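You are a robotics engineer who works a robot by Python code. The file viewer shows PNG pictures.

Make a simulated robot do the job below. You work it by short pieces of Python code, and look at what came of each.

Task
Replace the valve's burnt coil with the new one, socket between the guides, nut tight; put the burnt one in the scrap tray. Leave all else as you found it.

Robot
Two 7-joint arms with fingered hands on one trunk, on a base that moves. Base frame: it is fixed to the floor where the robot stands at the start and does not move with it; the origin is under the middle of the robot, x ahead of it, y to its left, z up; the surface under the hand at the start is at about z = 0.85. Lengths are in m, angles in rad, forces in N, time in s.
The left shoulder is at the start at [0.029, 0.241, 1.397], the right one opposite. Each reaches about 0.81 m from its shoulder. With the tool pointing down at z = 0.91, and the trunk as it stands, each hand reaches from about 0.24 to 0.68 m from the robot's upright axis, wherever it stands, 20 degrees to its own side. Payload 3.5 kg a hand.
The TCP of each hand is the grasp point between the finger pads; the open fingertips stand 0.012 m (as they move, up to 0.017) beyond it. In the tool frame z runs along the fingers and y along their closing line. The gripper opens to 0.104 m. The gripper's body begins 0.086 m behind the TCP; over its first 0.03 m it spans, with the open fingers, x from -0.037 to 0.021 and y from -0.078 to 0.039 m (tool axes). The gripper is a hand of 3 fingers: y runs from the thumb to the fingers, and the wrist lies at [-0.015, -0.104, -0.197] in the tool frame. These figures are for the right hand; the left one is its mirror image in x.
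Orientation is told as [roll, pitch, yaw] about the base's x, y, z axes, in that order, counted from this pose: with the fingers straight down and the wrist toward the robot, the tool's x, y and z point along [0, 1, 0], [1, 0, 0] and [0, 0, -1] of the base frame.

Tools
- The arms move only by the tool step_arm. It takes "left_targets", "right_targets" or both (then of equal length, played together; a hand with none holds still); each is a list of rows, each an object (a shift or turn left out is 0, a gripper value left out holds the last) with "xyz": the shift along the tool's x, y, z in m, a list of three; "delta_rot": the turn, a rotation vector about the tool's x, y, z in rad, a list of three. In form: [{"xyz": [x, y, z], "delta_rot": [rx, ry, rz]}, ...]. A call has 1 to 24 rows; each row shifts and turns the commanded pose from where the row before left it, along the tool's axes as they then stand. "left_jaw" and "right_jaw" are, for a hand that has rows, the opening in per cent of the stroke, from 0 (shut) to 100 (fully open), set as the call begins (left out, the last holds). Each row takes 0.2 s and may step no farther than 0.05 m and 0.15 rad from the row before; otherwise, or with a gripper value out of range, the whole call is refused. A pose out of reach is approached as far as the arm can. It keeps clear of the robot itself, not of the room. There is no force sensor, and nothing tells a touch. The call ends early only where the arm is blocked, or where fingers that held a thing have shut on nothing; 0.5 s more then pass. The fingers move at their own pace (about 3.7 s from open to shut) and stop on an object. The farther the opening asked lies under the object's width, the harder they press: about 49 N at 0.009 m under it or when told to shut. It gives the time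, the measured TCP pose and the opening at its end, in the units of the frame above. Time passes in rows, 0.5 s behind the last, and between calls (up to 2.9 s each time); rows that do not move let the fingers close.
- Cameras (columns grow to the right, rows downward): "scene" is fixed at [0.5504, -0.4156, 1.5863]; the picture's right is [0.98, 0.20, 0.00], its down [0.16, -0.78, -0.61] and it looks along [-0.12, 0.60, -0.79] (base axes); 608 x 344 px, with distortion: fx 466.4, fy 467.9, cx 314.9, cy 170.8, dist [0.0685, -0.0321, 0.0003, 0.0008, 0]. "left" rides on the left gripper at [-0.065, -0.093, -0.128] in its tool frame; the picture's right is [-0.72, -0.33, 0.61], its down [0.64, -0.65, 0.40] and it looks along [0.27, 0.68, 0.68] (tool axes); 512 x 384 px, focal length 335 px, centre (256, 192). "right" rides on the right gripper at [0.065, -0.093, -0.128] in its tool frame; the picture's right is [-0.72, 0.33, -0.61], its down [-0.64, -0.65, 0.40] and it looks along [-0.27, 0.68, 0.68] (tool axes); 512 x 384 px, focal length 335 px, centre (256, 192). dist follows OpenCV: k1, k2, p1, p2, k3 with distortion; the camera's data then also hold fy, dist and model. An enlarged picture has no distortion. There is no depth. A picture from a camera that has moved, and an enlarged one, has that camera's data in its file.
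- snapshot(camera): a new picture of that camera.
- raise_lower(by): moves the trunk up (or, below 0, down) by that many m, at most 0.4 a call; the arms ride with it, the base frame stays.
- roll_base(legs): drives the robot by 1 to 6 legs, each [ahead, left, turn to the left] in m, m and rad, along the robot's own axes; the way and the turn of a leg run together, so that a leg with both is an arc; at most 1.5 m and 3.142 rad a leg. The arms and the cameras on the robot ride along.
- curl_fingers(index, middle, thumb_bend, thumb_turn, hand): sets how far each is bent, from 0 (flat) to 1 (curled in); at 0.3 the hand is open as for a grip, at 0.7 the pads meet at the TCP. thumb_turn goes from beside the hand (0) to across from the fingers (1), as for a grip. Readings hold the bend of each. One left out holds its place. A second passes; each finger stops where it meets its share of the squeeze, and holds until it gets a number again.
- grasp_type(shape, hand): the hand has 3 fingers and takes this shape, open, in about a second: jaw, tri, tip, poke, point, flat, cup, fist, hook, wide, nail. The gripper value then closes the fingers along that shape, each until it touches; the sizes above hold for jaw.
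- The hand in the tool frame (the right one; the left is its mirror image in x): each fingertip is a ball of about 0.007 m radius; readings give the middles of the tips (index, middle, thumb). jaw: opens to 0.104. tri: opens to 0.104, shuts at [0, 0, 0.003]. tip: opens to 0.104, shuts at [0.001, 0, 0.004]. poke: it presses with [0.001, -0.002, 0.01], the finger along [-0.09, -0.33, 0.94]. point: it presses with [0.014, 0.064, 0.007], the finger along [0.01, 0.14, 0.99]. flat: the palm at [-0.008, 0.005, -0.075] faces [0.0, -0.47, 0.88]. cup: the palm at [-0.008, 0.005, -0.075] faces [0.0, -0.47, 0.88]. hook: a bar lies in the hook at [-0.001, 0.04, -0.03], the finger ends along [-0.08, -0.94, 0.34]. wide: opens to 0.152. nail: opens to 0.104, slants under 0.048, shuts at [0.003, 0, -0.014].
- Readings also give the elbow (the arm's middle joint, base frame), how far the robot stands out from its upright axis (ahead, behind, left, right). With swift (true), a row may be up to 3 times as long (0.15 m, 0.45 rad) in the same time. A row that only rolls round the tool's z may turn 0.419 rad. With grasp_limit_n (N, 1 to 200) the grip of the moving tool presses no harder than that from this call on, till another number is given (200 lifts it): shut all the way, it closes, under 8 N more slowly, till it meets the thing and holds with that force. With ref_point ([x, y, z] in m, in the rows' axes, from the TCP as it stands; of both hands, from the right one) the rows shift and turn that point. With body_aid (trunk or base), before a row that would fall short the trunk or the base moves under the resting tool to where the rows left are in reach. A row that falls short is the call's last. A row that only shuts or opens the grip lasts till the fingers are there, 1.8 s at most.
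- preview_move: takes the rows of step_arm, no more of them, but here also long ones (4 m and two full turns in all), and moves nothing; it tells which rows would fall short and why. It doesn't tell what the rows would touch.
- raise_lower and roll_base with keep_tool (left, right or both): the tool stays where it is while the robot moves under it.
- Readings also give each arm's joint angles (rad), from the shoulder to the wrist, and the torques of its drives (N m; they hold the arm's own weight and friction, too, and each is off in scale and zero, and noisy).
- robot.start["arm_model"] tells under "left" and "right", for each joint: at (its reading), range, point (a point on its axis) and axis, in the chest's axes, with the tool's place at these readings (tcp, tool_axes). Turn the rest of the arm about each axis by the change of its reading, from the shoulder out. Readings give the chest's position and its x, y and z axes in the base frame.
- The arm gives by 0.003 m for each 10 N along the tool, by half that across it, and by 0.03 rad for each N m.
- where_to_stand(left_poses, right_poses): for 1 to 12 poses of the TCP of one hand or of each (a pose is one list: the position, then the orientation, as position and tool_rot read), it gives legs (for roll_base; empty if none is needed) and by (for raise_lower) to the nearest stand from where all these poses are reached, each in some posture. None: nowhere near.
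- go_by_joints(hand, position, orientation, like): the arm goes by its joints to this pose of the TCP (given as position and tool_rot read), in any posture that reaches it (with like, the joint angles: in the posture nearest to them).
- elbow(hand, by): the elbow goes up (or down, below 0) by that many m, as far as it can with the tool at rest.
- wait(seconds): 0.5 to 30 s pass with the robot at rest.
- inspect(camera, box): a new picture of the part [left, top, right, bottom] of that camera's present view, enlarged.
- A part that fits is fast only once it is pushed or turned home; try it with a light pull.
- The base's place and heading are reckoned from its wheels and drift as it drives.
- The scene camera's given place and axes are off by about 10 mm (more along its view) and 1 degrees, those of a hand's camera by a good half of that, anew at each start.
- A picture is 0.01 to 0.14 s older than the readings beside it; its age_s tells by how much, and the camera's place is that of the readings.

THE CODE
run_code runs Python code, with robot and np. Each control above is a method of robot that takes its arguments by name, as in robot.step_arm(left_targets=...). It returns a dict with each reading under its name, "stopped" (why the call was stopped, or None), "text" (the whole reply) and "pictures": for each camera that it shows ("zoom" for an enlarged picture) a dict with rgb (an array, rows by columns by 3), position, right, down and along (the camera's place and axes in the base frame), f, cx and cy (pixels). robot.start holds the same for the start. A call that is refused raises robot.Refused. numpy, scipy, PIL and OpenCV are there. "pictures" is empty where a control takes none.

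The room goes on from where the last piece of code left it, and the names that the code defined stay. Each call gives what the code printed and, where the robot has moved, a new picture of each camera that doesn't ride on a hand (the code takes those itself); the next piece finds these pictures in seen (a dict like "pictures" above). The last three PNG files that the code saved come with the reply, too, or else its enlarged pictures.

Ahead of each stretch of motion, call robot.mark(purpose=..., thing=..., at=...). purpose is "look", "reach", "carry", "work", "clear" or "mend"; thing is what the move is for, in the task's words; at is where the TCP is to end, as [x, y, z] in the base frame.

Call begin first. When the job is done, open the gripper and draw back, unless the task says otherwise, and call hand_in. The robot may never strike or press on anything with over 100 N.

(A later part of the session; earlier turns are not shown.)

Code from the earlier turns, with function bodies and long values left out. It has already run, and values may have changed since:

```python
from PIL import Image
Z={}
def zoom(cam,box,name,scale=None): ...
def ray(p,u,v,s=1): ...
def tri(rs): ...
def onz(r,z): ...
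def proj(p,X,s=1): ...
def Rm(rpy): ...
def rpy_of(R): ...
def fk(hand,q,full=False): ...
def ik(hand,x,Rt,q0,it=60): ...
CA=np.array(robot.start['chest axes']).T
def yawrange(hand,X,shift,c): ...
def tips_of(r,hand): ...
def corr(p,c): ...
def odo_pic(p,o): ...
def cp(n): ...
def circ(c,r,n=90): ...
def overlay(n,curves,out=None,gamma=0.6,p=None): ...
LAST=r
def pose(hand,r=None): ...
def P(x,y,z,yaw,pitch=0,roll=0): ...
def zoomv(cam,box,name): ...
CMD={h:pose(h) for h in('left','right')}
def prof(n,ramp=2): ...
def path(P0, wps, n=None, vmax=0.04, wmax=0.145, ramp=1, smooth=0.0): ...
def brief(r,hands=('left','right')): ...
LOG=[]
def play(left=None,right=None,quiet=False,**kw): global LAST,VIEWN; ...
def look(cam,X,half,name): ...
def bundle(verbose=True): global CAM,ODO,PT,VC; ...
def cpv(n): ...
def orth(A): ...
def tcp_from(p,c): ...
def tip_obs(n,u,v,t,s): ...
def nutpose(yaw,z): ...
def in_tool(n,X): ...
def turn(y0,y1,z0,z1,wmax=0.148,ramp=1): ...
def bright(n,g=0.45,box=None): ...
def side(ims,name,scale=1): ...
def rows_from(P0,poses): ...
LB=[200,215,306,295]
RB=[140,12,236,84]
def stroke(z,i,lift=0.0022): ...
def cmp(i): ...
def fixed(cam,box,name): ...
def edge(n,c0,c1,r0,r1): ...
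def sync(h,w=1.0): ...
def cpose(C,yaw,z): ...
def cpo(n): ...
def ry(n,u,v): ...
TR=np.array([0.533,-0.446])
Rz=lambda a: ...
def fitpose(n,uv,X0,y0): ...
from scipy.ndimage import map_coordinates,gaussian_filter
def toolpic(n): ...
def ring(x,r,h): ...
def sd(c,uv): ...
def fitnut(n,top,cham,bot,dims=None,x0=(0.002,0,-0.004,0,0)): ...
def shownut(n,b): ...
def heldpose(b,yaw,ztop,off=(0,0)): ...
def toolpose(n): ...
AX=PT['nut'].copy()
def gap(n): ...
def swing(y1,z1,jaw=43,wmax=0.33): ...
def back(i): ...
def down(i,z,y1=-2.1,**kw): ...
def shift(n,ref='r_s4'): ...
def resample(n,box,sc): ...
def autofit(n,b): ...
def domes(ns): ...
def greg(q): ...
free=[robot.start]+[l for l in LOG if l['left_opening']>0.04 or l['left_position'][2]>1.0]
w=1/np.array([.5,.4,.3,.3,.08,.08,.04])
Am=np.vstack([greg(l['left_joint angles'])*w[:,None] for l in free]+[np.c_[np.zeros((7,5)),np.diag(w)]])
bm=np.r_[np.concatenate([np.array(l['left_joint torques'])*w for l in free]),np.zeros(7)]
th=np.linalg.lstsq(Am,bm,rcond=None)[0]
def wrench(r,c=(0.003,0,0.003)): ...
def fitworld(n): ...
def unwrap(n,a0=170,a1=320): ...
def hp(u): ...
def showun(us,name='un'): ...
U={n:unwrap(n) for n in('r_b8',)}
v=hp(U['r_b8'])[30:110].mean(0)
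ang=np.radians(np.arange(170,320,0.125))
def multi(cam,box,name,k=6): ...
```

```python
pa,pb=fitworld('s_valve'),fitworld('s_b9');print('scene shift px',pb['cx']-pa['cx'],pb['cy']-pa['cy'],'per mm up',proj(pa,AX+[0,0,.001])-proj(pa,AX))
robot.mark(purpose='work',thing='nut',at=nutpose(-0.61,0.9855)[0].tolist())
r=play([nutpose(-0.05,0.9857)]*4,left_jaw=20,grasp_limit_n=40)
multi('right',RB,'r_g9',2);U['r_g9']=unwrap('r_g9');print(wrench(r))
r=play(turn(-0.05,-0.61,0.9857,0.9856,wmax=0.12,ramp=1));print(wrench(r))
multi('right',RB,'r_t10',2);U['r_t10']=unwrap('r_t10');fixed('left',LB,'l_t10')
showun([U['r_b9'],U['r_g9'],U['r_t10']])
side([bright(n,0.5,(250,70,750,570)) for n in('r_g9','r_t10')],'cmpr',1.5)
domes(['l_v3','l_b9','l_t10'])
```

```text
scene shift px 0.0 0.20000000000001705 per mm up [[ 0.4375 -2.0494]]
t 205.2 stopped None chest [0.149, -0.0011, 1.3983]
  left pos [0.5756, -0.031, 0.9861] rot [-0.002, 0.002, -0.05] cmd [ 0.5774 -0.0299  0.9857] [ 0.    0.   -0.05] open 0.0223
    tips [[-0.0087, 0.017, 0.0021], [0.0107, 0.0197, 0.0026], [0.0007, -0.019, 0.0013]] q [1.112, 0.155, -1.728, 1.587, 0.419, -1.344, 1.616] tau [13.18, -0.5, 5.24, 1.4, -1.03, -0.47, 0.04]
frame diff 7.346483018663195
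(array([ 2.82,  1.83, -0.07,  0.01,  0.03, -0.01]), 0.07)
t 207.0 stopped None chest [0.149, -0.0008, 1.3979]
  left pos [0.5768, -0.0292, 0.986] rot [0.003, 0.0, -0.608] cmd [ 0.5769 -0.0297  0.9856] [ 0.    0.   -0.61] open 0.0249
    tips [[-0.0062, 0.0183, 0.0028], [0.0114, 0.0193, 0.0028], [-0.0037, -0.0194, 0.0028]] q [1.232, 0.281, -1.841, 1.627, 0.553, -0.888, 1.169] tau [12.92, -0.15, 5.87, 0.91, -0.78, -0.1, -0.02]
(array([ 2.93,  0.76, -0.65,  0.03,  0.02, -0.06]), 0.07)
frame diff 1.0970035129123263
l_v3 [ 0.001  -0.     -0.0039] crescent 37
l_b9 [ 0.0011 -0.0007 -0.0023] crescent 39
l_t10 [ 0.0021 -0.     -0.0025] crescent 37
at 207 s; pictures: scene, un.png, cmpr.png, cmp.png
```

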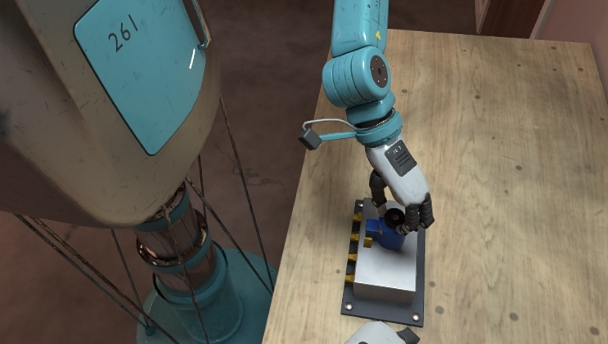

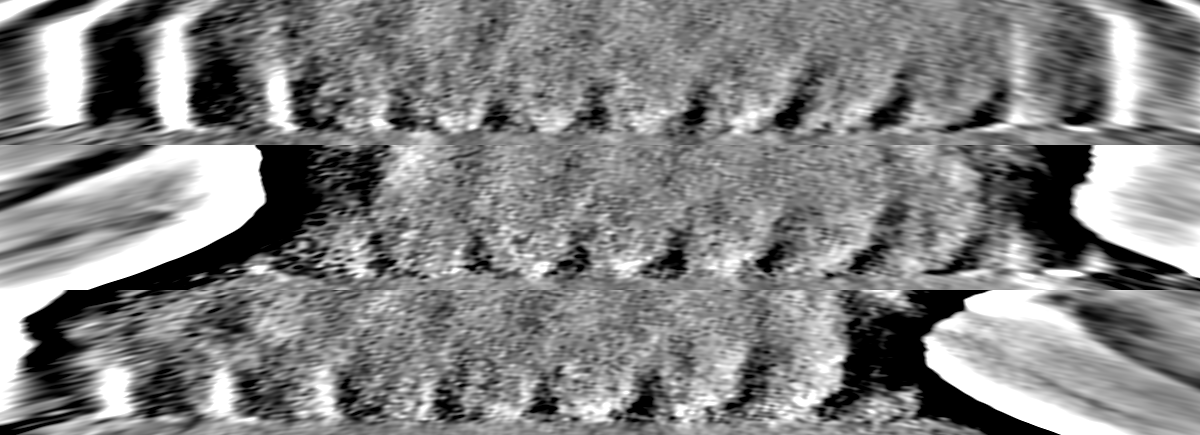

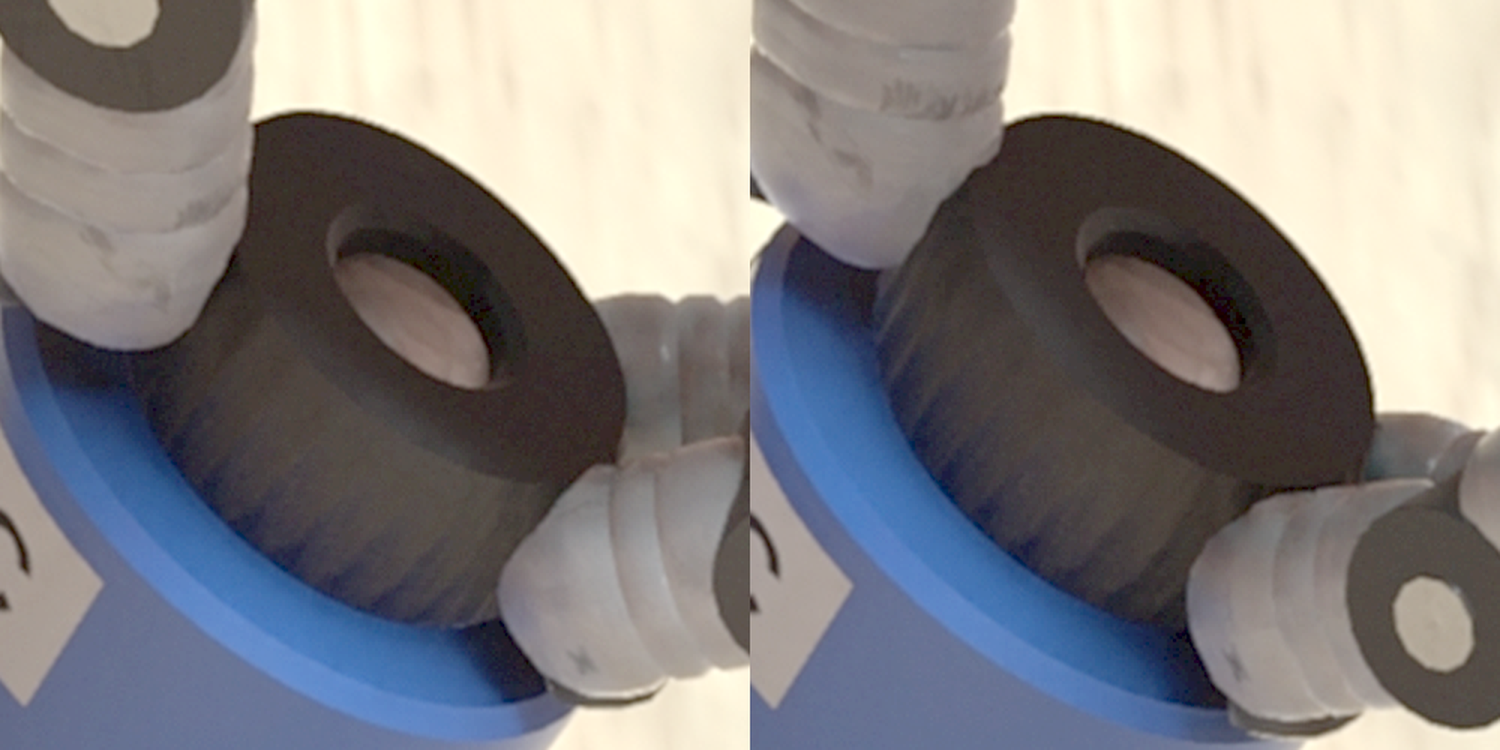

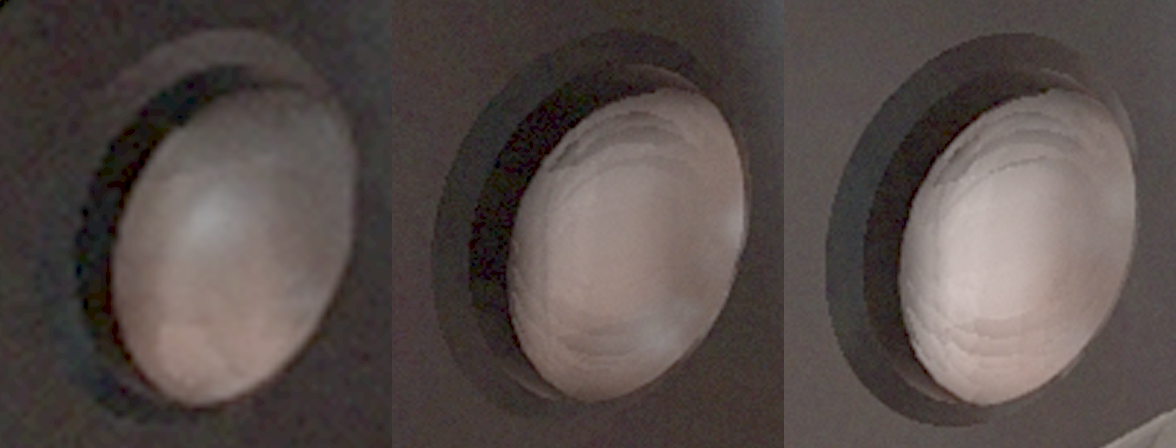

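```python
def phase(n,c0=200,c1=620):
    v=hp(U[n])[95:125].mean(0)[c0:c1];z=(v*np.hanning(len(v))*np.exp(-28j*ang[c0:c1])).sum();return round(float((-np.degrees(np.angle(z))/28)%(360/28)),2),round(abs(z),1)
r=play([nutpose(-0.72,0.9856)]);print(wrench(r))
multi('right',RB,'r_t11',2);U['r_t11']=unwrap('r_t11')
showun([U['r_g9'],U['r_t10'],U['r_t11']]);print([phase(n) for n in('r_b8','r_b9','r_t10','r_t11')])
```

```text
t 207.7 stopped None chest [0.149, -0.001, 1.3979]
  left pos [0.5753, -0.0304, 0.9855] rot [0.001, 0.003, -0.718] cmd [ 0.5768 -0.0297  0.9856] [ 0.    0.   -0.72] open 0.0245
    tips [[-0.0076, 0.0189, 0.003], [0.0114, 0.0193, 0.0028], [-0.0032, -0.0189, 0.0017]] q [1.257, 0.295, -1.866, 1.614, 0.616, -0.791, 1.051] tau [13.82, 0.73, 5.62, 1.22, -0.7, 0.03, -0.09]
(array([ 1.99,  2.08,  1.01, -0.05,  0.03, -0.18]), 0.07)
frame diff 3.9497578938802085
[(6.85, np.float64(5.8)), (9.55, np.float64(7.1)), (2.8, np.float64(7.9)), (9.13, np.float64(7.2))]
at 208 s; pictures: scene, un.png
```

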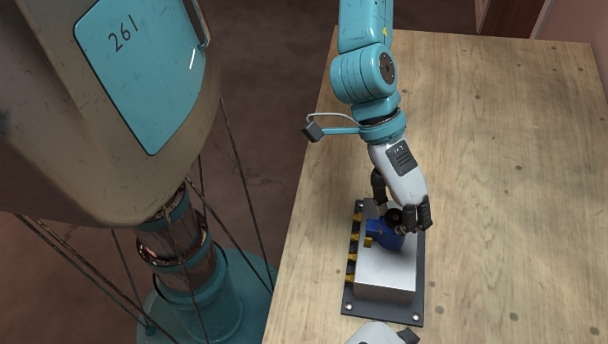

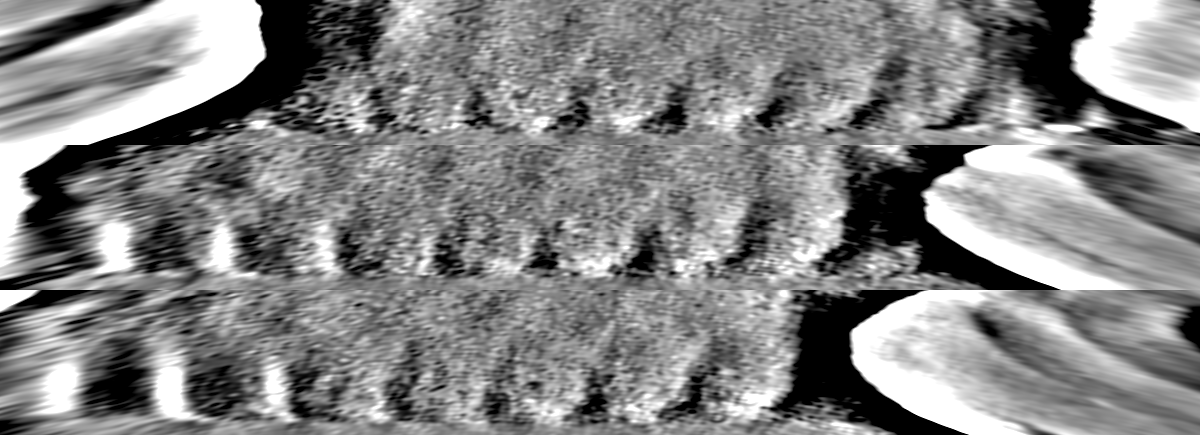

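```python
r=play(turn(-0.72,-1.056,0.9856,0.9855,wmax=0.12,ramp=0));print(wrench(r))
multi('right',RB,'r_t12',2);U['r_t12']=unwrap('r_t12');fixed('left',LB,'l_t12')
showun([U['r_t10'],U['r_t11'],U['r_t12']]);print([phase(n,20,430) for n in('r_t10','r_t11','r_t12')])
side([bright(n,0.5,(250,70,750,570)) for n in('r_t11','r_t12')],'cmpr',1.5)
domes(['l_v3','l_t10','l_t12'])
```

```text
t 208.9 stopped None chest [0.1466, -0.0002, 1.3967]
  left pos [0.5731, -0.0307, 0.9851] rot [-0.004, 0.001, -1.052] cmd [ 0.5766 -0.0294  0.9855] [ 0.     0.    -1.056] open 0.0245
    tips [[-0.0063, 0.0165, 0.0026], [0.0114, 0.0204, 0.0036], [-0.0017, -0.0189, 0.0014]] q [1.401, 0.267, -2.044, 1.529, 0.963, -0.461, 0.628] tau [15.9, 0.65, 5.93, -1.86, -0.85, 0.37, -0.26]
(array([ 6.97, -0.38, -1.12, -0.02,  0.07, -0.25]), 0.08)
frame diff 0.9249250623914931
[(4.22, np.float64(15.8)), (11.0, np.float64(16.6)), (11.38, np.float64(20.6))]
l_v3 [ 0.001  -0.     -0.0039] crescent 37
l_t10 [ 0.0021 -0.     -0.0025] crescent 37
l_t12 [ 0.0052 -0.0006 -0.0031] crescent 38
at 209 s; pictures: scene, un.png, cmpr.png, cmp.png
```

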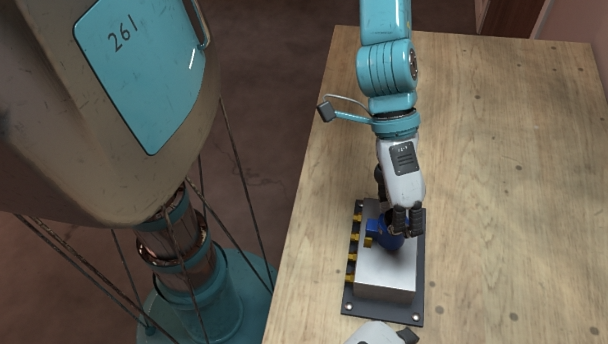

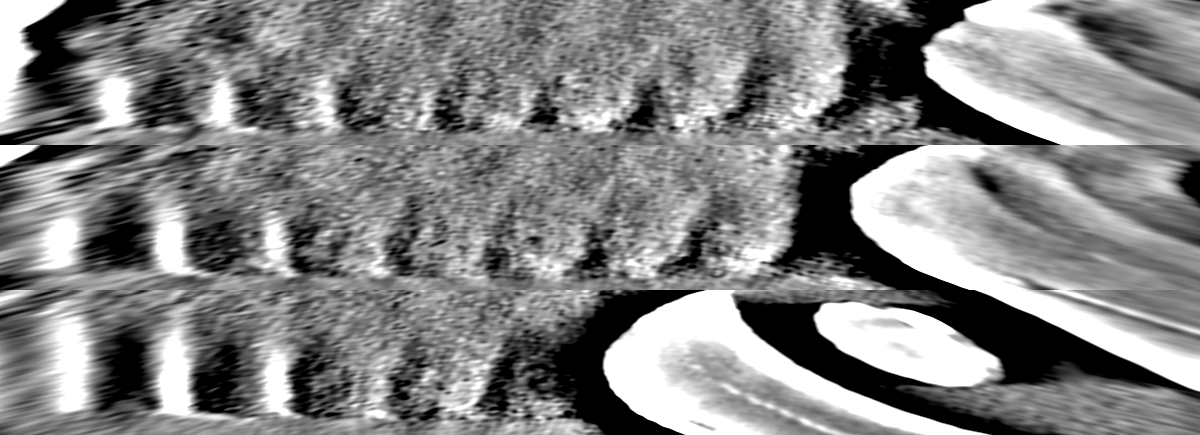

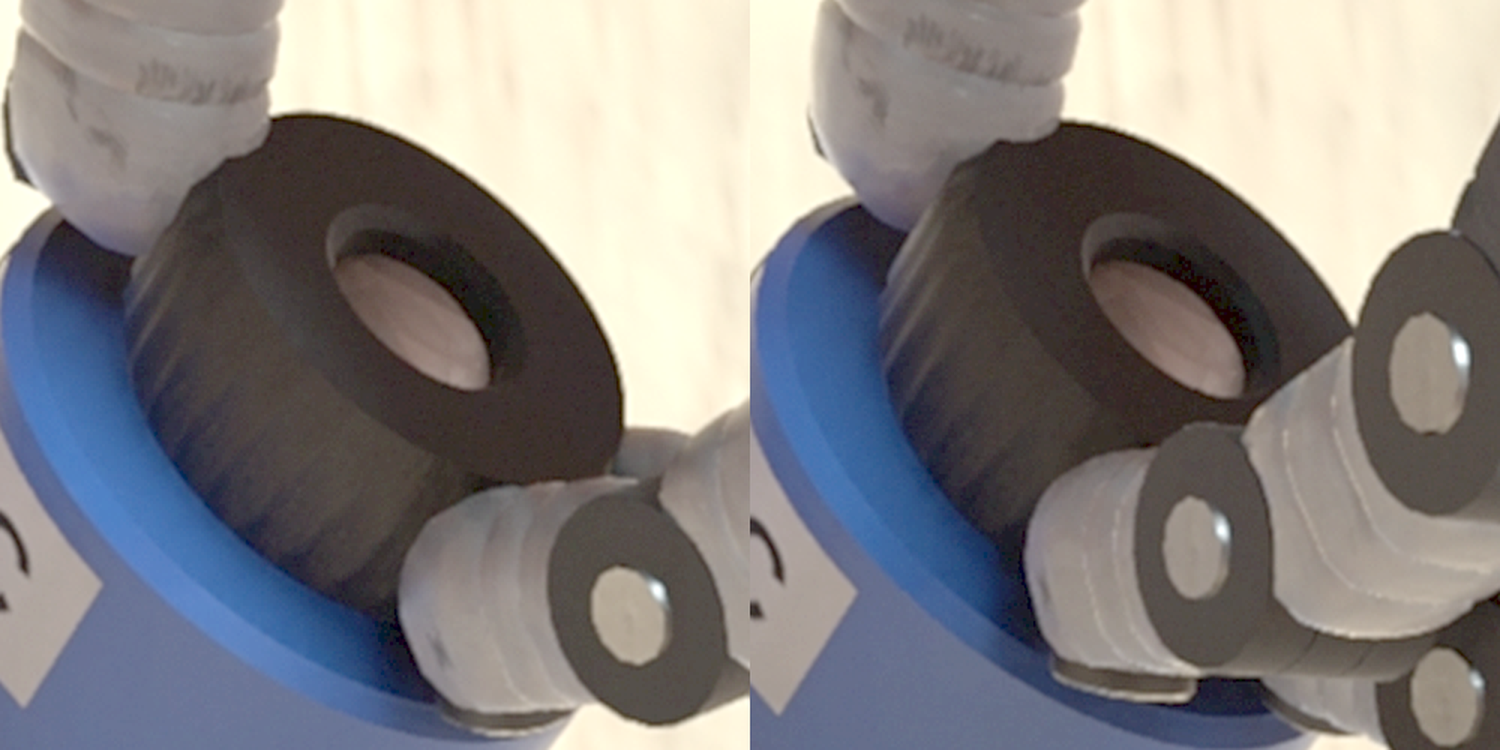

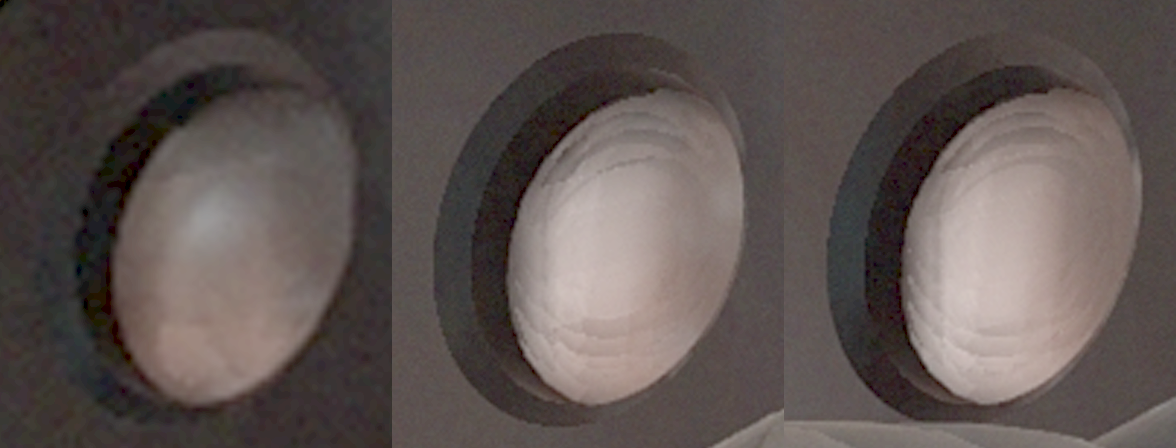

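```python
r=play([nutpose(-1.166,0.9855)]);print(wrench(r,(0.005,0,0.003)))
multi('right',RB,'r_t13',2);U['r_t13']=unwrap('r_t13');fixed('left',LB,'l_t13')
showun([U['r_t11'],U['r_t12'],U['r_t13']]);print([phase(n,20,380) for n in('r_t11','r_t12','r_t13')])
side([bright(n,0.5,(250,50,1024,768)) for n in('l_t12','l_t13')],'cmpr',0.9)
```

```text
t 209.6 stopped None chest [0.1462, -0.0005, 1.3967]
  left pos [0.5712, -0.0304, 0.9869] rot [-0.004, -0.001, -1.166] cmd [ 0.5766 -0.0293  0.9855] [ 0.     0.    -1.166] open 0.0243
    tips [[-0.0063, 0.0165, 0.0026], [0.0114, 0.0204, 0.0036], [-0.0017, -0.0189, 0.0014]] q [1.466, 0.232, -2.143, 1.489, 1.192, -0.337, 0.398] tau [17.43, 2.09, 5.26, -4.2, -1.0, 0.15, -0.34]
(array([10.32,  0.87, -1.66,  0.01,  0.05, -0.12]), 0.08)
frame diff 2.514828152126736
[(11.06, np.float64(16.2)), (11.47, np.float64(19.4)), (9.83, np.float64(22.6))]
at 210 s; pictures: scene, un.png, cmpr.png
```

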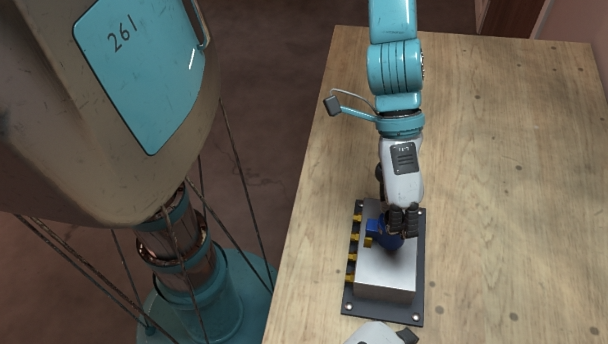

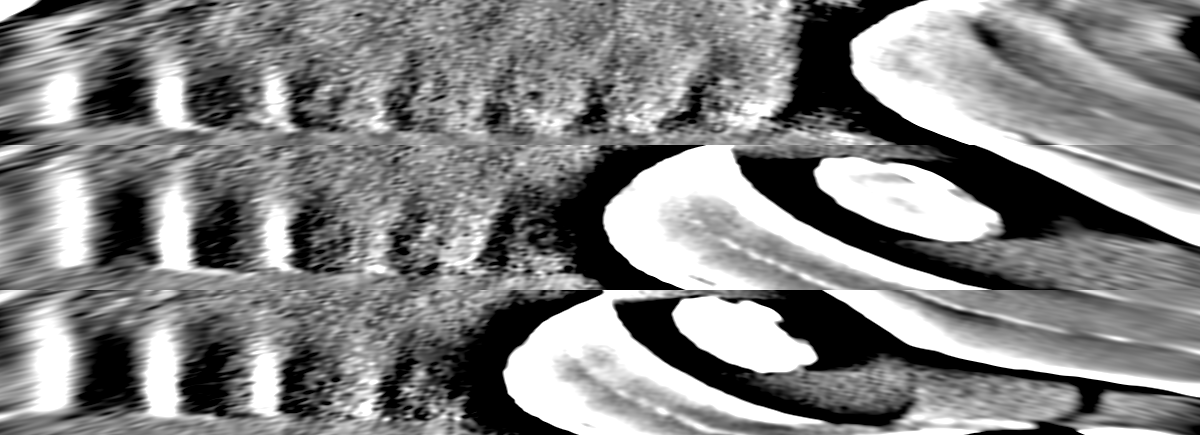

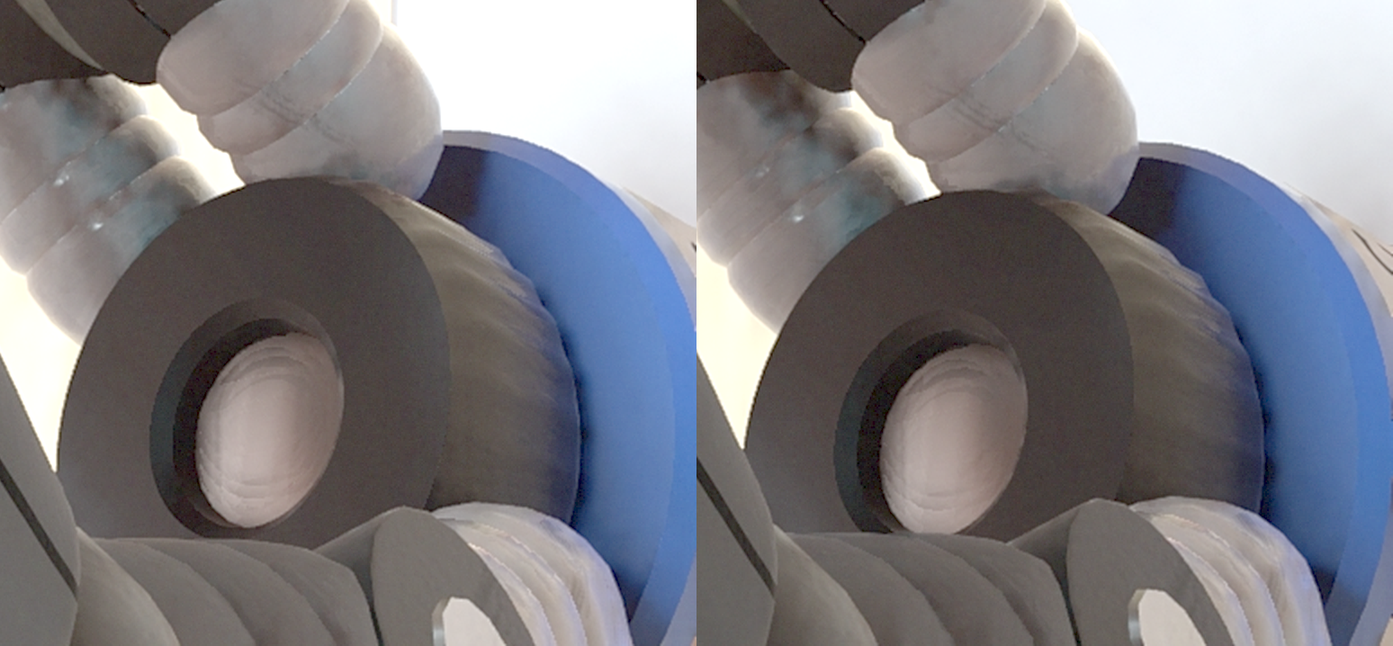

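```python
GL=np.array([-0.0005,0,0])
r=swing(0.0,0.9857);sync('left',0.8)
multi('right',RB,'r_b13',2);U['r_b13']=unwrap('r_b13');fixed('left',LB,'l_b13')
robot.mark(purpose='work',thing='nut',at=nutpose(-0.45,0.9855)[0].tolist())
r=play([nutpose(0.0,0.9855)]*5+[nutpose(-0.112,0.9855),nutpose(-0.224,0.9855),nutpose(-0.336,0.9855)],left_jaw=10,grasp_limit_n=50);print(wrench(r,(0,0,0.003)))
multi('right',RB,'r_t14',2);U['r_t14']=unwrap('r_t14');fixed('left',LB,'l_t14')
showun([U['r_t13'],U['r_b13'],U['r_t14']]);print([phase(n,20,380) for n in('r_t13','r_b13')],[phase(n,330,850) for n in('r_b13','r_t14')])
side([bright(n,0.5,(250,50,1024,768)) for n in('l_b13','l_t14')],'cmpr',0.9)
domes(['l_v3','l_b9','l_b13','l_t14'])
```

```text
t 212.4 stopped None chest [0.1486, -0.0007, 1.3996]
  left pos [0.5776, -0.0285, 0.9869] rot [0.003, -0.004, -0.002] cmd [ 0.5775 -0.0284  0.9857] [0. 0. 0.] open 0.0452
    tips [[-0.0063, 0.0292, 0.0039], [0.0117, 0.0293, 0.0036], [0.0002, -0.0301, 0.0037]] q [1.107, 0.145, -1.724, 1.578, 0.414, -1.384, 1.651] tau [11.54, -1.67, 5.11, 2.97, -0.57, -0.13, 0.17]
sync left [ 0.5775 -0.0288  0.9863] [ 0.0022 -0.0029 -0.0014]
frame diff 6.4393768310546875
t 214.5 stopped None chest [0.1477, -0.0001, 1.3985]
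  left pos [0.578, -0.0266, 0.9858] rot [-0.001, 0.001, -0.329] cmd [ 0.5776 -0.0284  0.9855] [ 0.     0.    -0.336] open 0.0212
    tips [[-0.0049, 0.0208, 0.004], [0.0113, 0.0161, 0.0038], [-0.0033, -0.02, 0.0028]] q [1.169, 0.239, -1.782, 1.634, 0.459, -1.124, 1.408] tau [10.93, -2.51, 4.99, 4.04, -0.16, 0.92, 0.04]
(array([-1.68, -2.17, -1.02, -0.07,  0.02, -0.25]), 0.07)
frame diff 1.4250912136501737
[(9.83, np.float64(22.6)), (10.2, np.float64(19.1))] [(5.5, np.float64(10.1)), (5.11, np.float64(8.7))]
l_v3 [ 0.001  -0.     -0.0039] crescent 37
l_b9 [ 0.0011 -0.0007 -0.0023] crescent 39
l_b13 [ 0.0002 -0.0004 -0.0022] crescent 42
l_t14 [-0.0014 -0.0007 -0.0027] crescent 37
at 215 s; pictures: scene, un.png, cmpr.png, cmp.png
```

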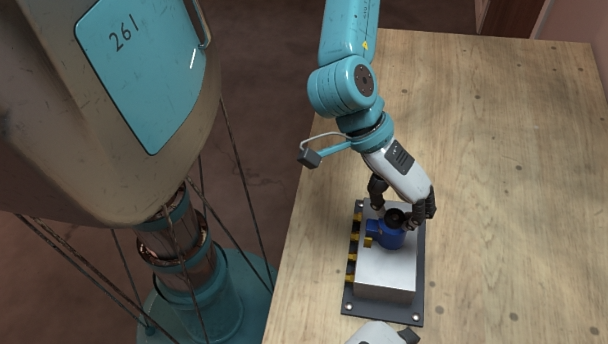

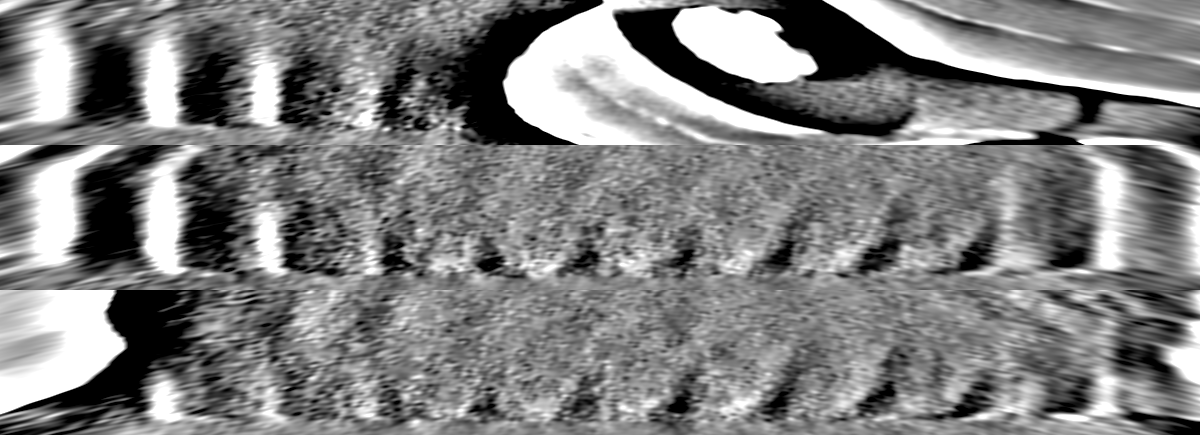

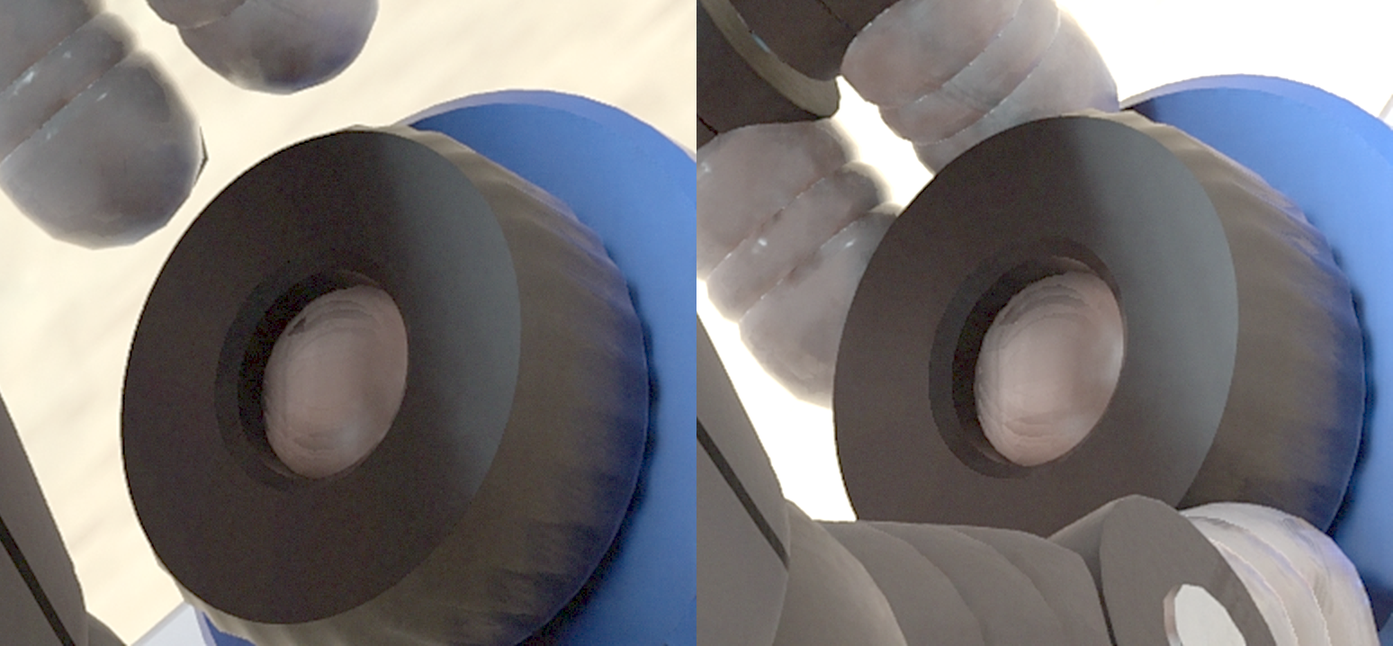

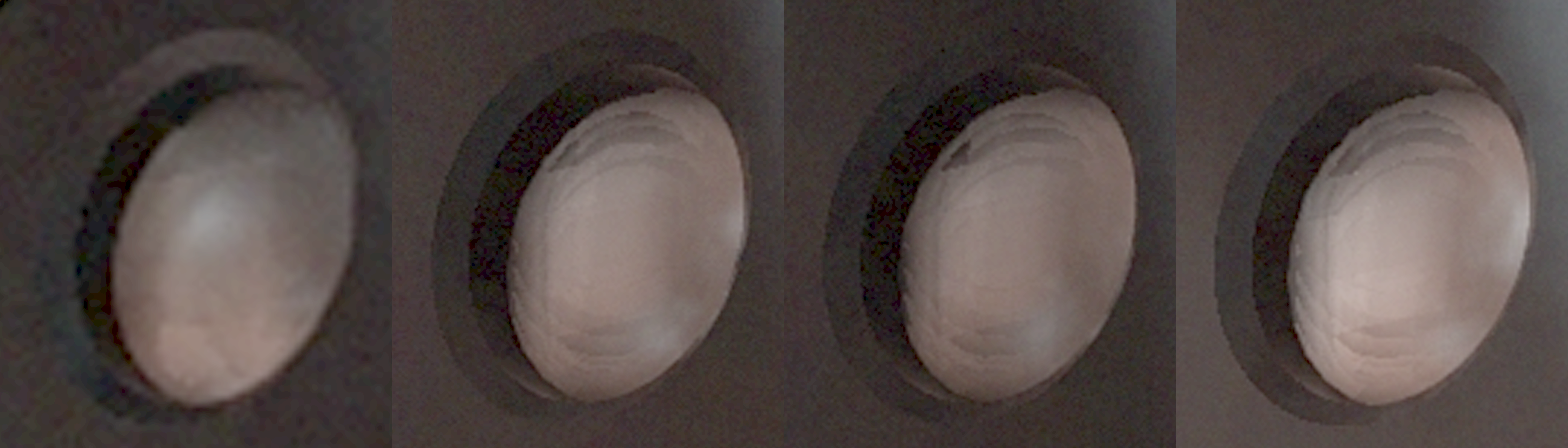

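```python
r=play([nutpose(-0.446,0.9855)]);print(wrench(r,(-0.001,0,0.003)))
multi('right',RB,'r_t15',2);U['r_t15']=unwrap('r_t15');fixed('left',LB,'l_t15')
showun([U['r_b13'],U['r_t14'],U['r_t15']]);print([phase(n,330,850) for n in('r_b13','r_t14','r_t15')])
print(autofit('l_t15',[0,0,-0.002]))
```

```text
t 215.3 stopped None chest [0.1474, -0.0002, 1.399]
  left pos [0.5783, -0.0266, 0.9858] rot [0.002, 0.0, -0.438] cmd [ 0.5777 -0.0285  0.9855] [ 0.     0.    -0.446] open 0.0201
    tips [[-0.0063, 0.0186, 0.0043], [0.0113, 0.0153, 0.0039], [-0.0033, -0.02, 0.0028]] q [1.199, 0.26, -1.813, 1.634, 0.49, -1.023, 1.328] tau [10.47, -2.32, 4.81, 3.36, -0.04, 0.91, -0.1]
(array([-1.26, -2.02, -2.53, -0.05,  0.07, -0.39]), 0.07)
frame diff 4.078589545355903
[(5.5, np.float64(10.1)), (5.11, np.float64(8.7)), (4.91, np.float64(8.6))]
[-0.0016 -0.0007 -0.0027]
at 215 s; pictures: scene, un.png
```

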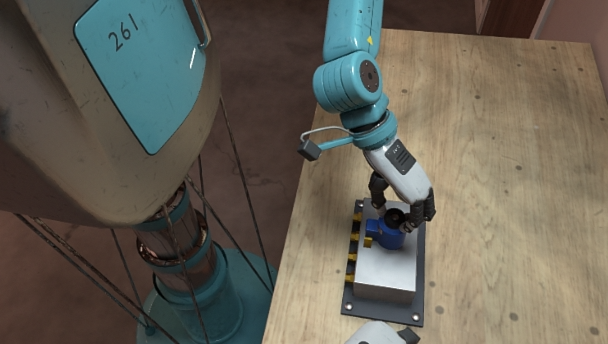

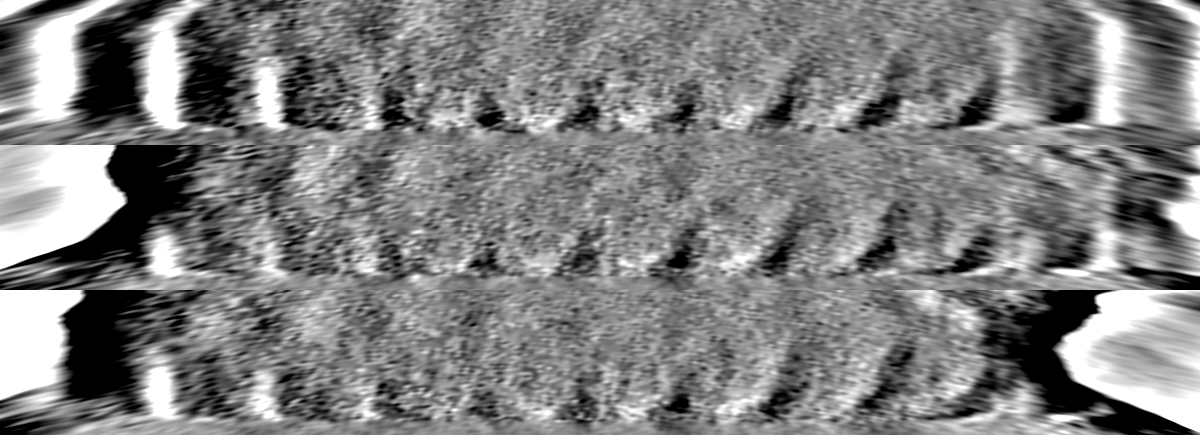

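```python
robot.mark(purpose='clear',thing='nut',at=[0.53,0.09,1.14])
r=play([CMD['left']],left_jaw=60);sync('left')
x,R=CMD['left']
ps=path(CMD['left'],[(x+[0,0,.05],R),P(.53,.09,1.14,-1.3)],vmax=0.03,smooth=0.6,ramp=1)
t=robot.preview_move(left_targets=rows_from(CMD['left'],ps))['text'];print(len(ps),t)
if 'every row' in t:
    r=play(ps,left_jaw=100)
    zoom('scene',[350,197,430,257],'s_end',2)
    pb=fitworld('s_end');print('scene shift px',pb['cx']-pa['cx'],pb['cy']-pa['cy'])
    multi('right',RB,'r_end',2);U['r_end']=unwrap('r_end');print([phase(n,330,850) for n in('r_t15','r_end')])
    look('right',AX-[0,0,.03],60,'r_fin')
    look('left',[*TR,0.875],50,'l_tray')
```

```text
t 216.9 stopped None chest [0.1476, -0.0005, 1.399]
  left pos [0.5771, -0.028, 0.9851] rot [0.0, 0.003, -0.449] cmd [ 0.5777 -0.0285  0.9855] [ 0.     0.    -0.446] open 0.0615
    tips [[-0.0055, 0.0388, 0.0041], [0.0114, 0.0395, 0.0049], [0.0, -0.0394, 0.0031]] q [1.199, 0.258, -1.815, 1.63, 0.497, -1.014, 1.318] tau [12.21, -0.69, 5.68, 2.41, -0.42, 0.19, 0.12]
sync left [ 0.5777 -0.0278  0.9845] [ 0.0001  0.0033 -0.449 ]
9 every row is in reach
left fingertips at the last pose, as now bent (base frame): [[0.534, 0.05, 1.137], [0.55, 0.056, 1.137], [0.518, 0.128, 1.138]]
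t 219.2 stopped None chest [0.1499, -0.0002, 1.3938]
  left pos [0.5292, 0.0891, 1.1411] rot [0.005, -0.005, -1.296] cmd [0.53 0.09 1.14] [ 0.   0.  -1.3] open 0.0992
    tips [[-0.0057, 0.0577, 0.0029], [0.012, 0.059, 0.0037], [0.0001, -0.059, 0.0017]] q [1.717, 0.799, -1.922, 2.042, 1.587, -0.649, -0.099] tau [10.12, -0.75, 5.87, 0.42, 0.2, 0.48, 0.13]
s_end (346, 608, 3) {'position': array([ 0.5504, -0.4156,  1.5863]), 'right': array([0.9804, 0.1969, 0.    ]), 'down': array([ 0.1562, -0.7777, -0.6089]), 'along': array([-0.1199,  0.597 , -0.7933]), 'f': np.float64(2701.5), 'cx': np.float64(-129.1), 'cy': np.float64(-150.7), 'age_s': np.float64(0.104)}
scene shift px 0.09999999999999432 0.10000000000002274
frame diff 10.802842881944445
[(4.91, np.float64(8.6)), (5.21, np.float64(5.1))]
at 219 s; pictures: scene, s_end.png, r_fin.png, l_tray.png
```

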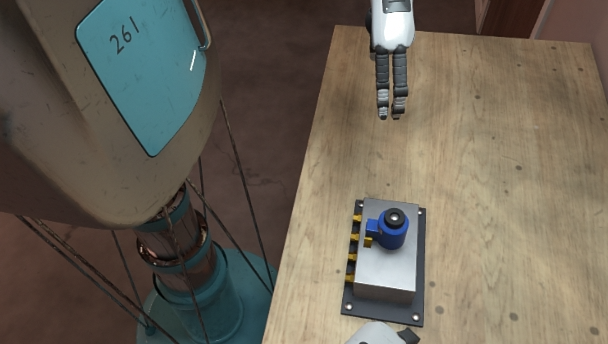

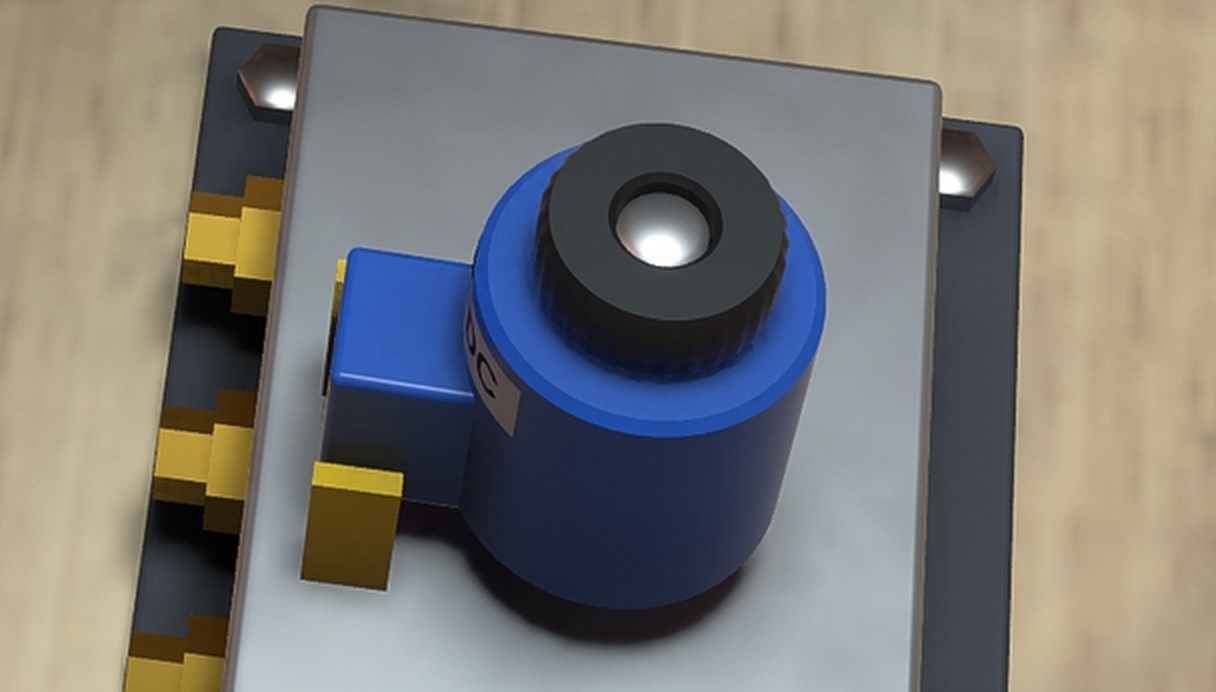

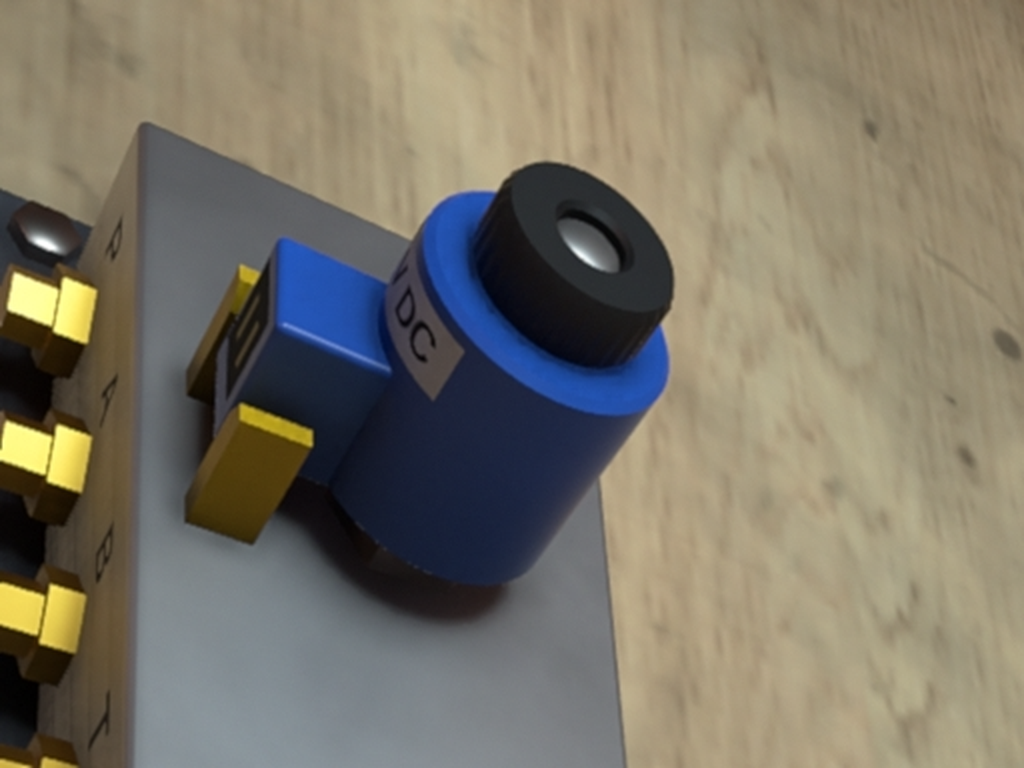

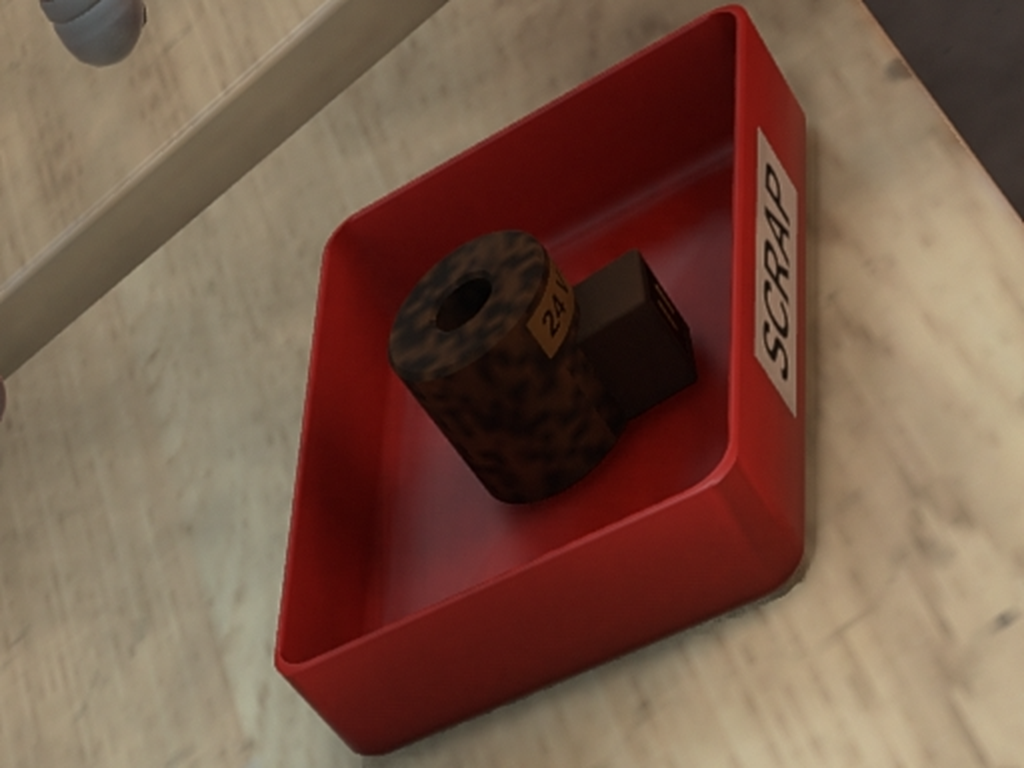

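Request:
hand_in()

```text
Handed in.
```

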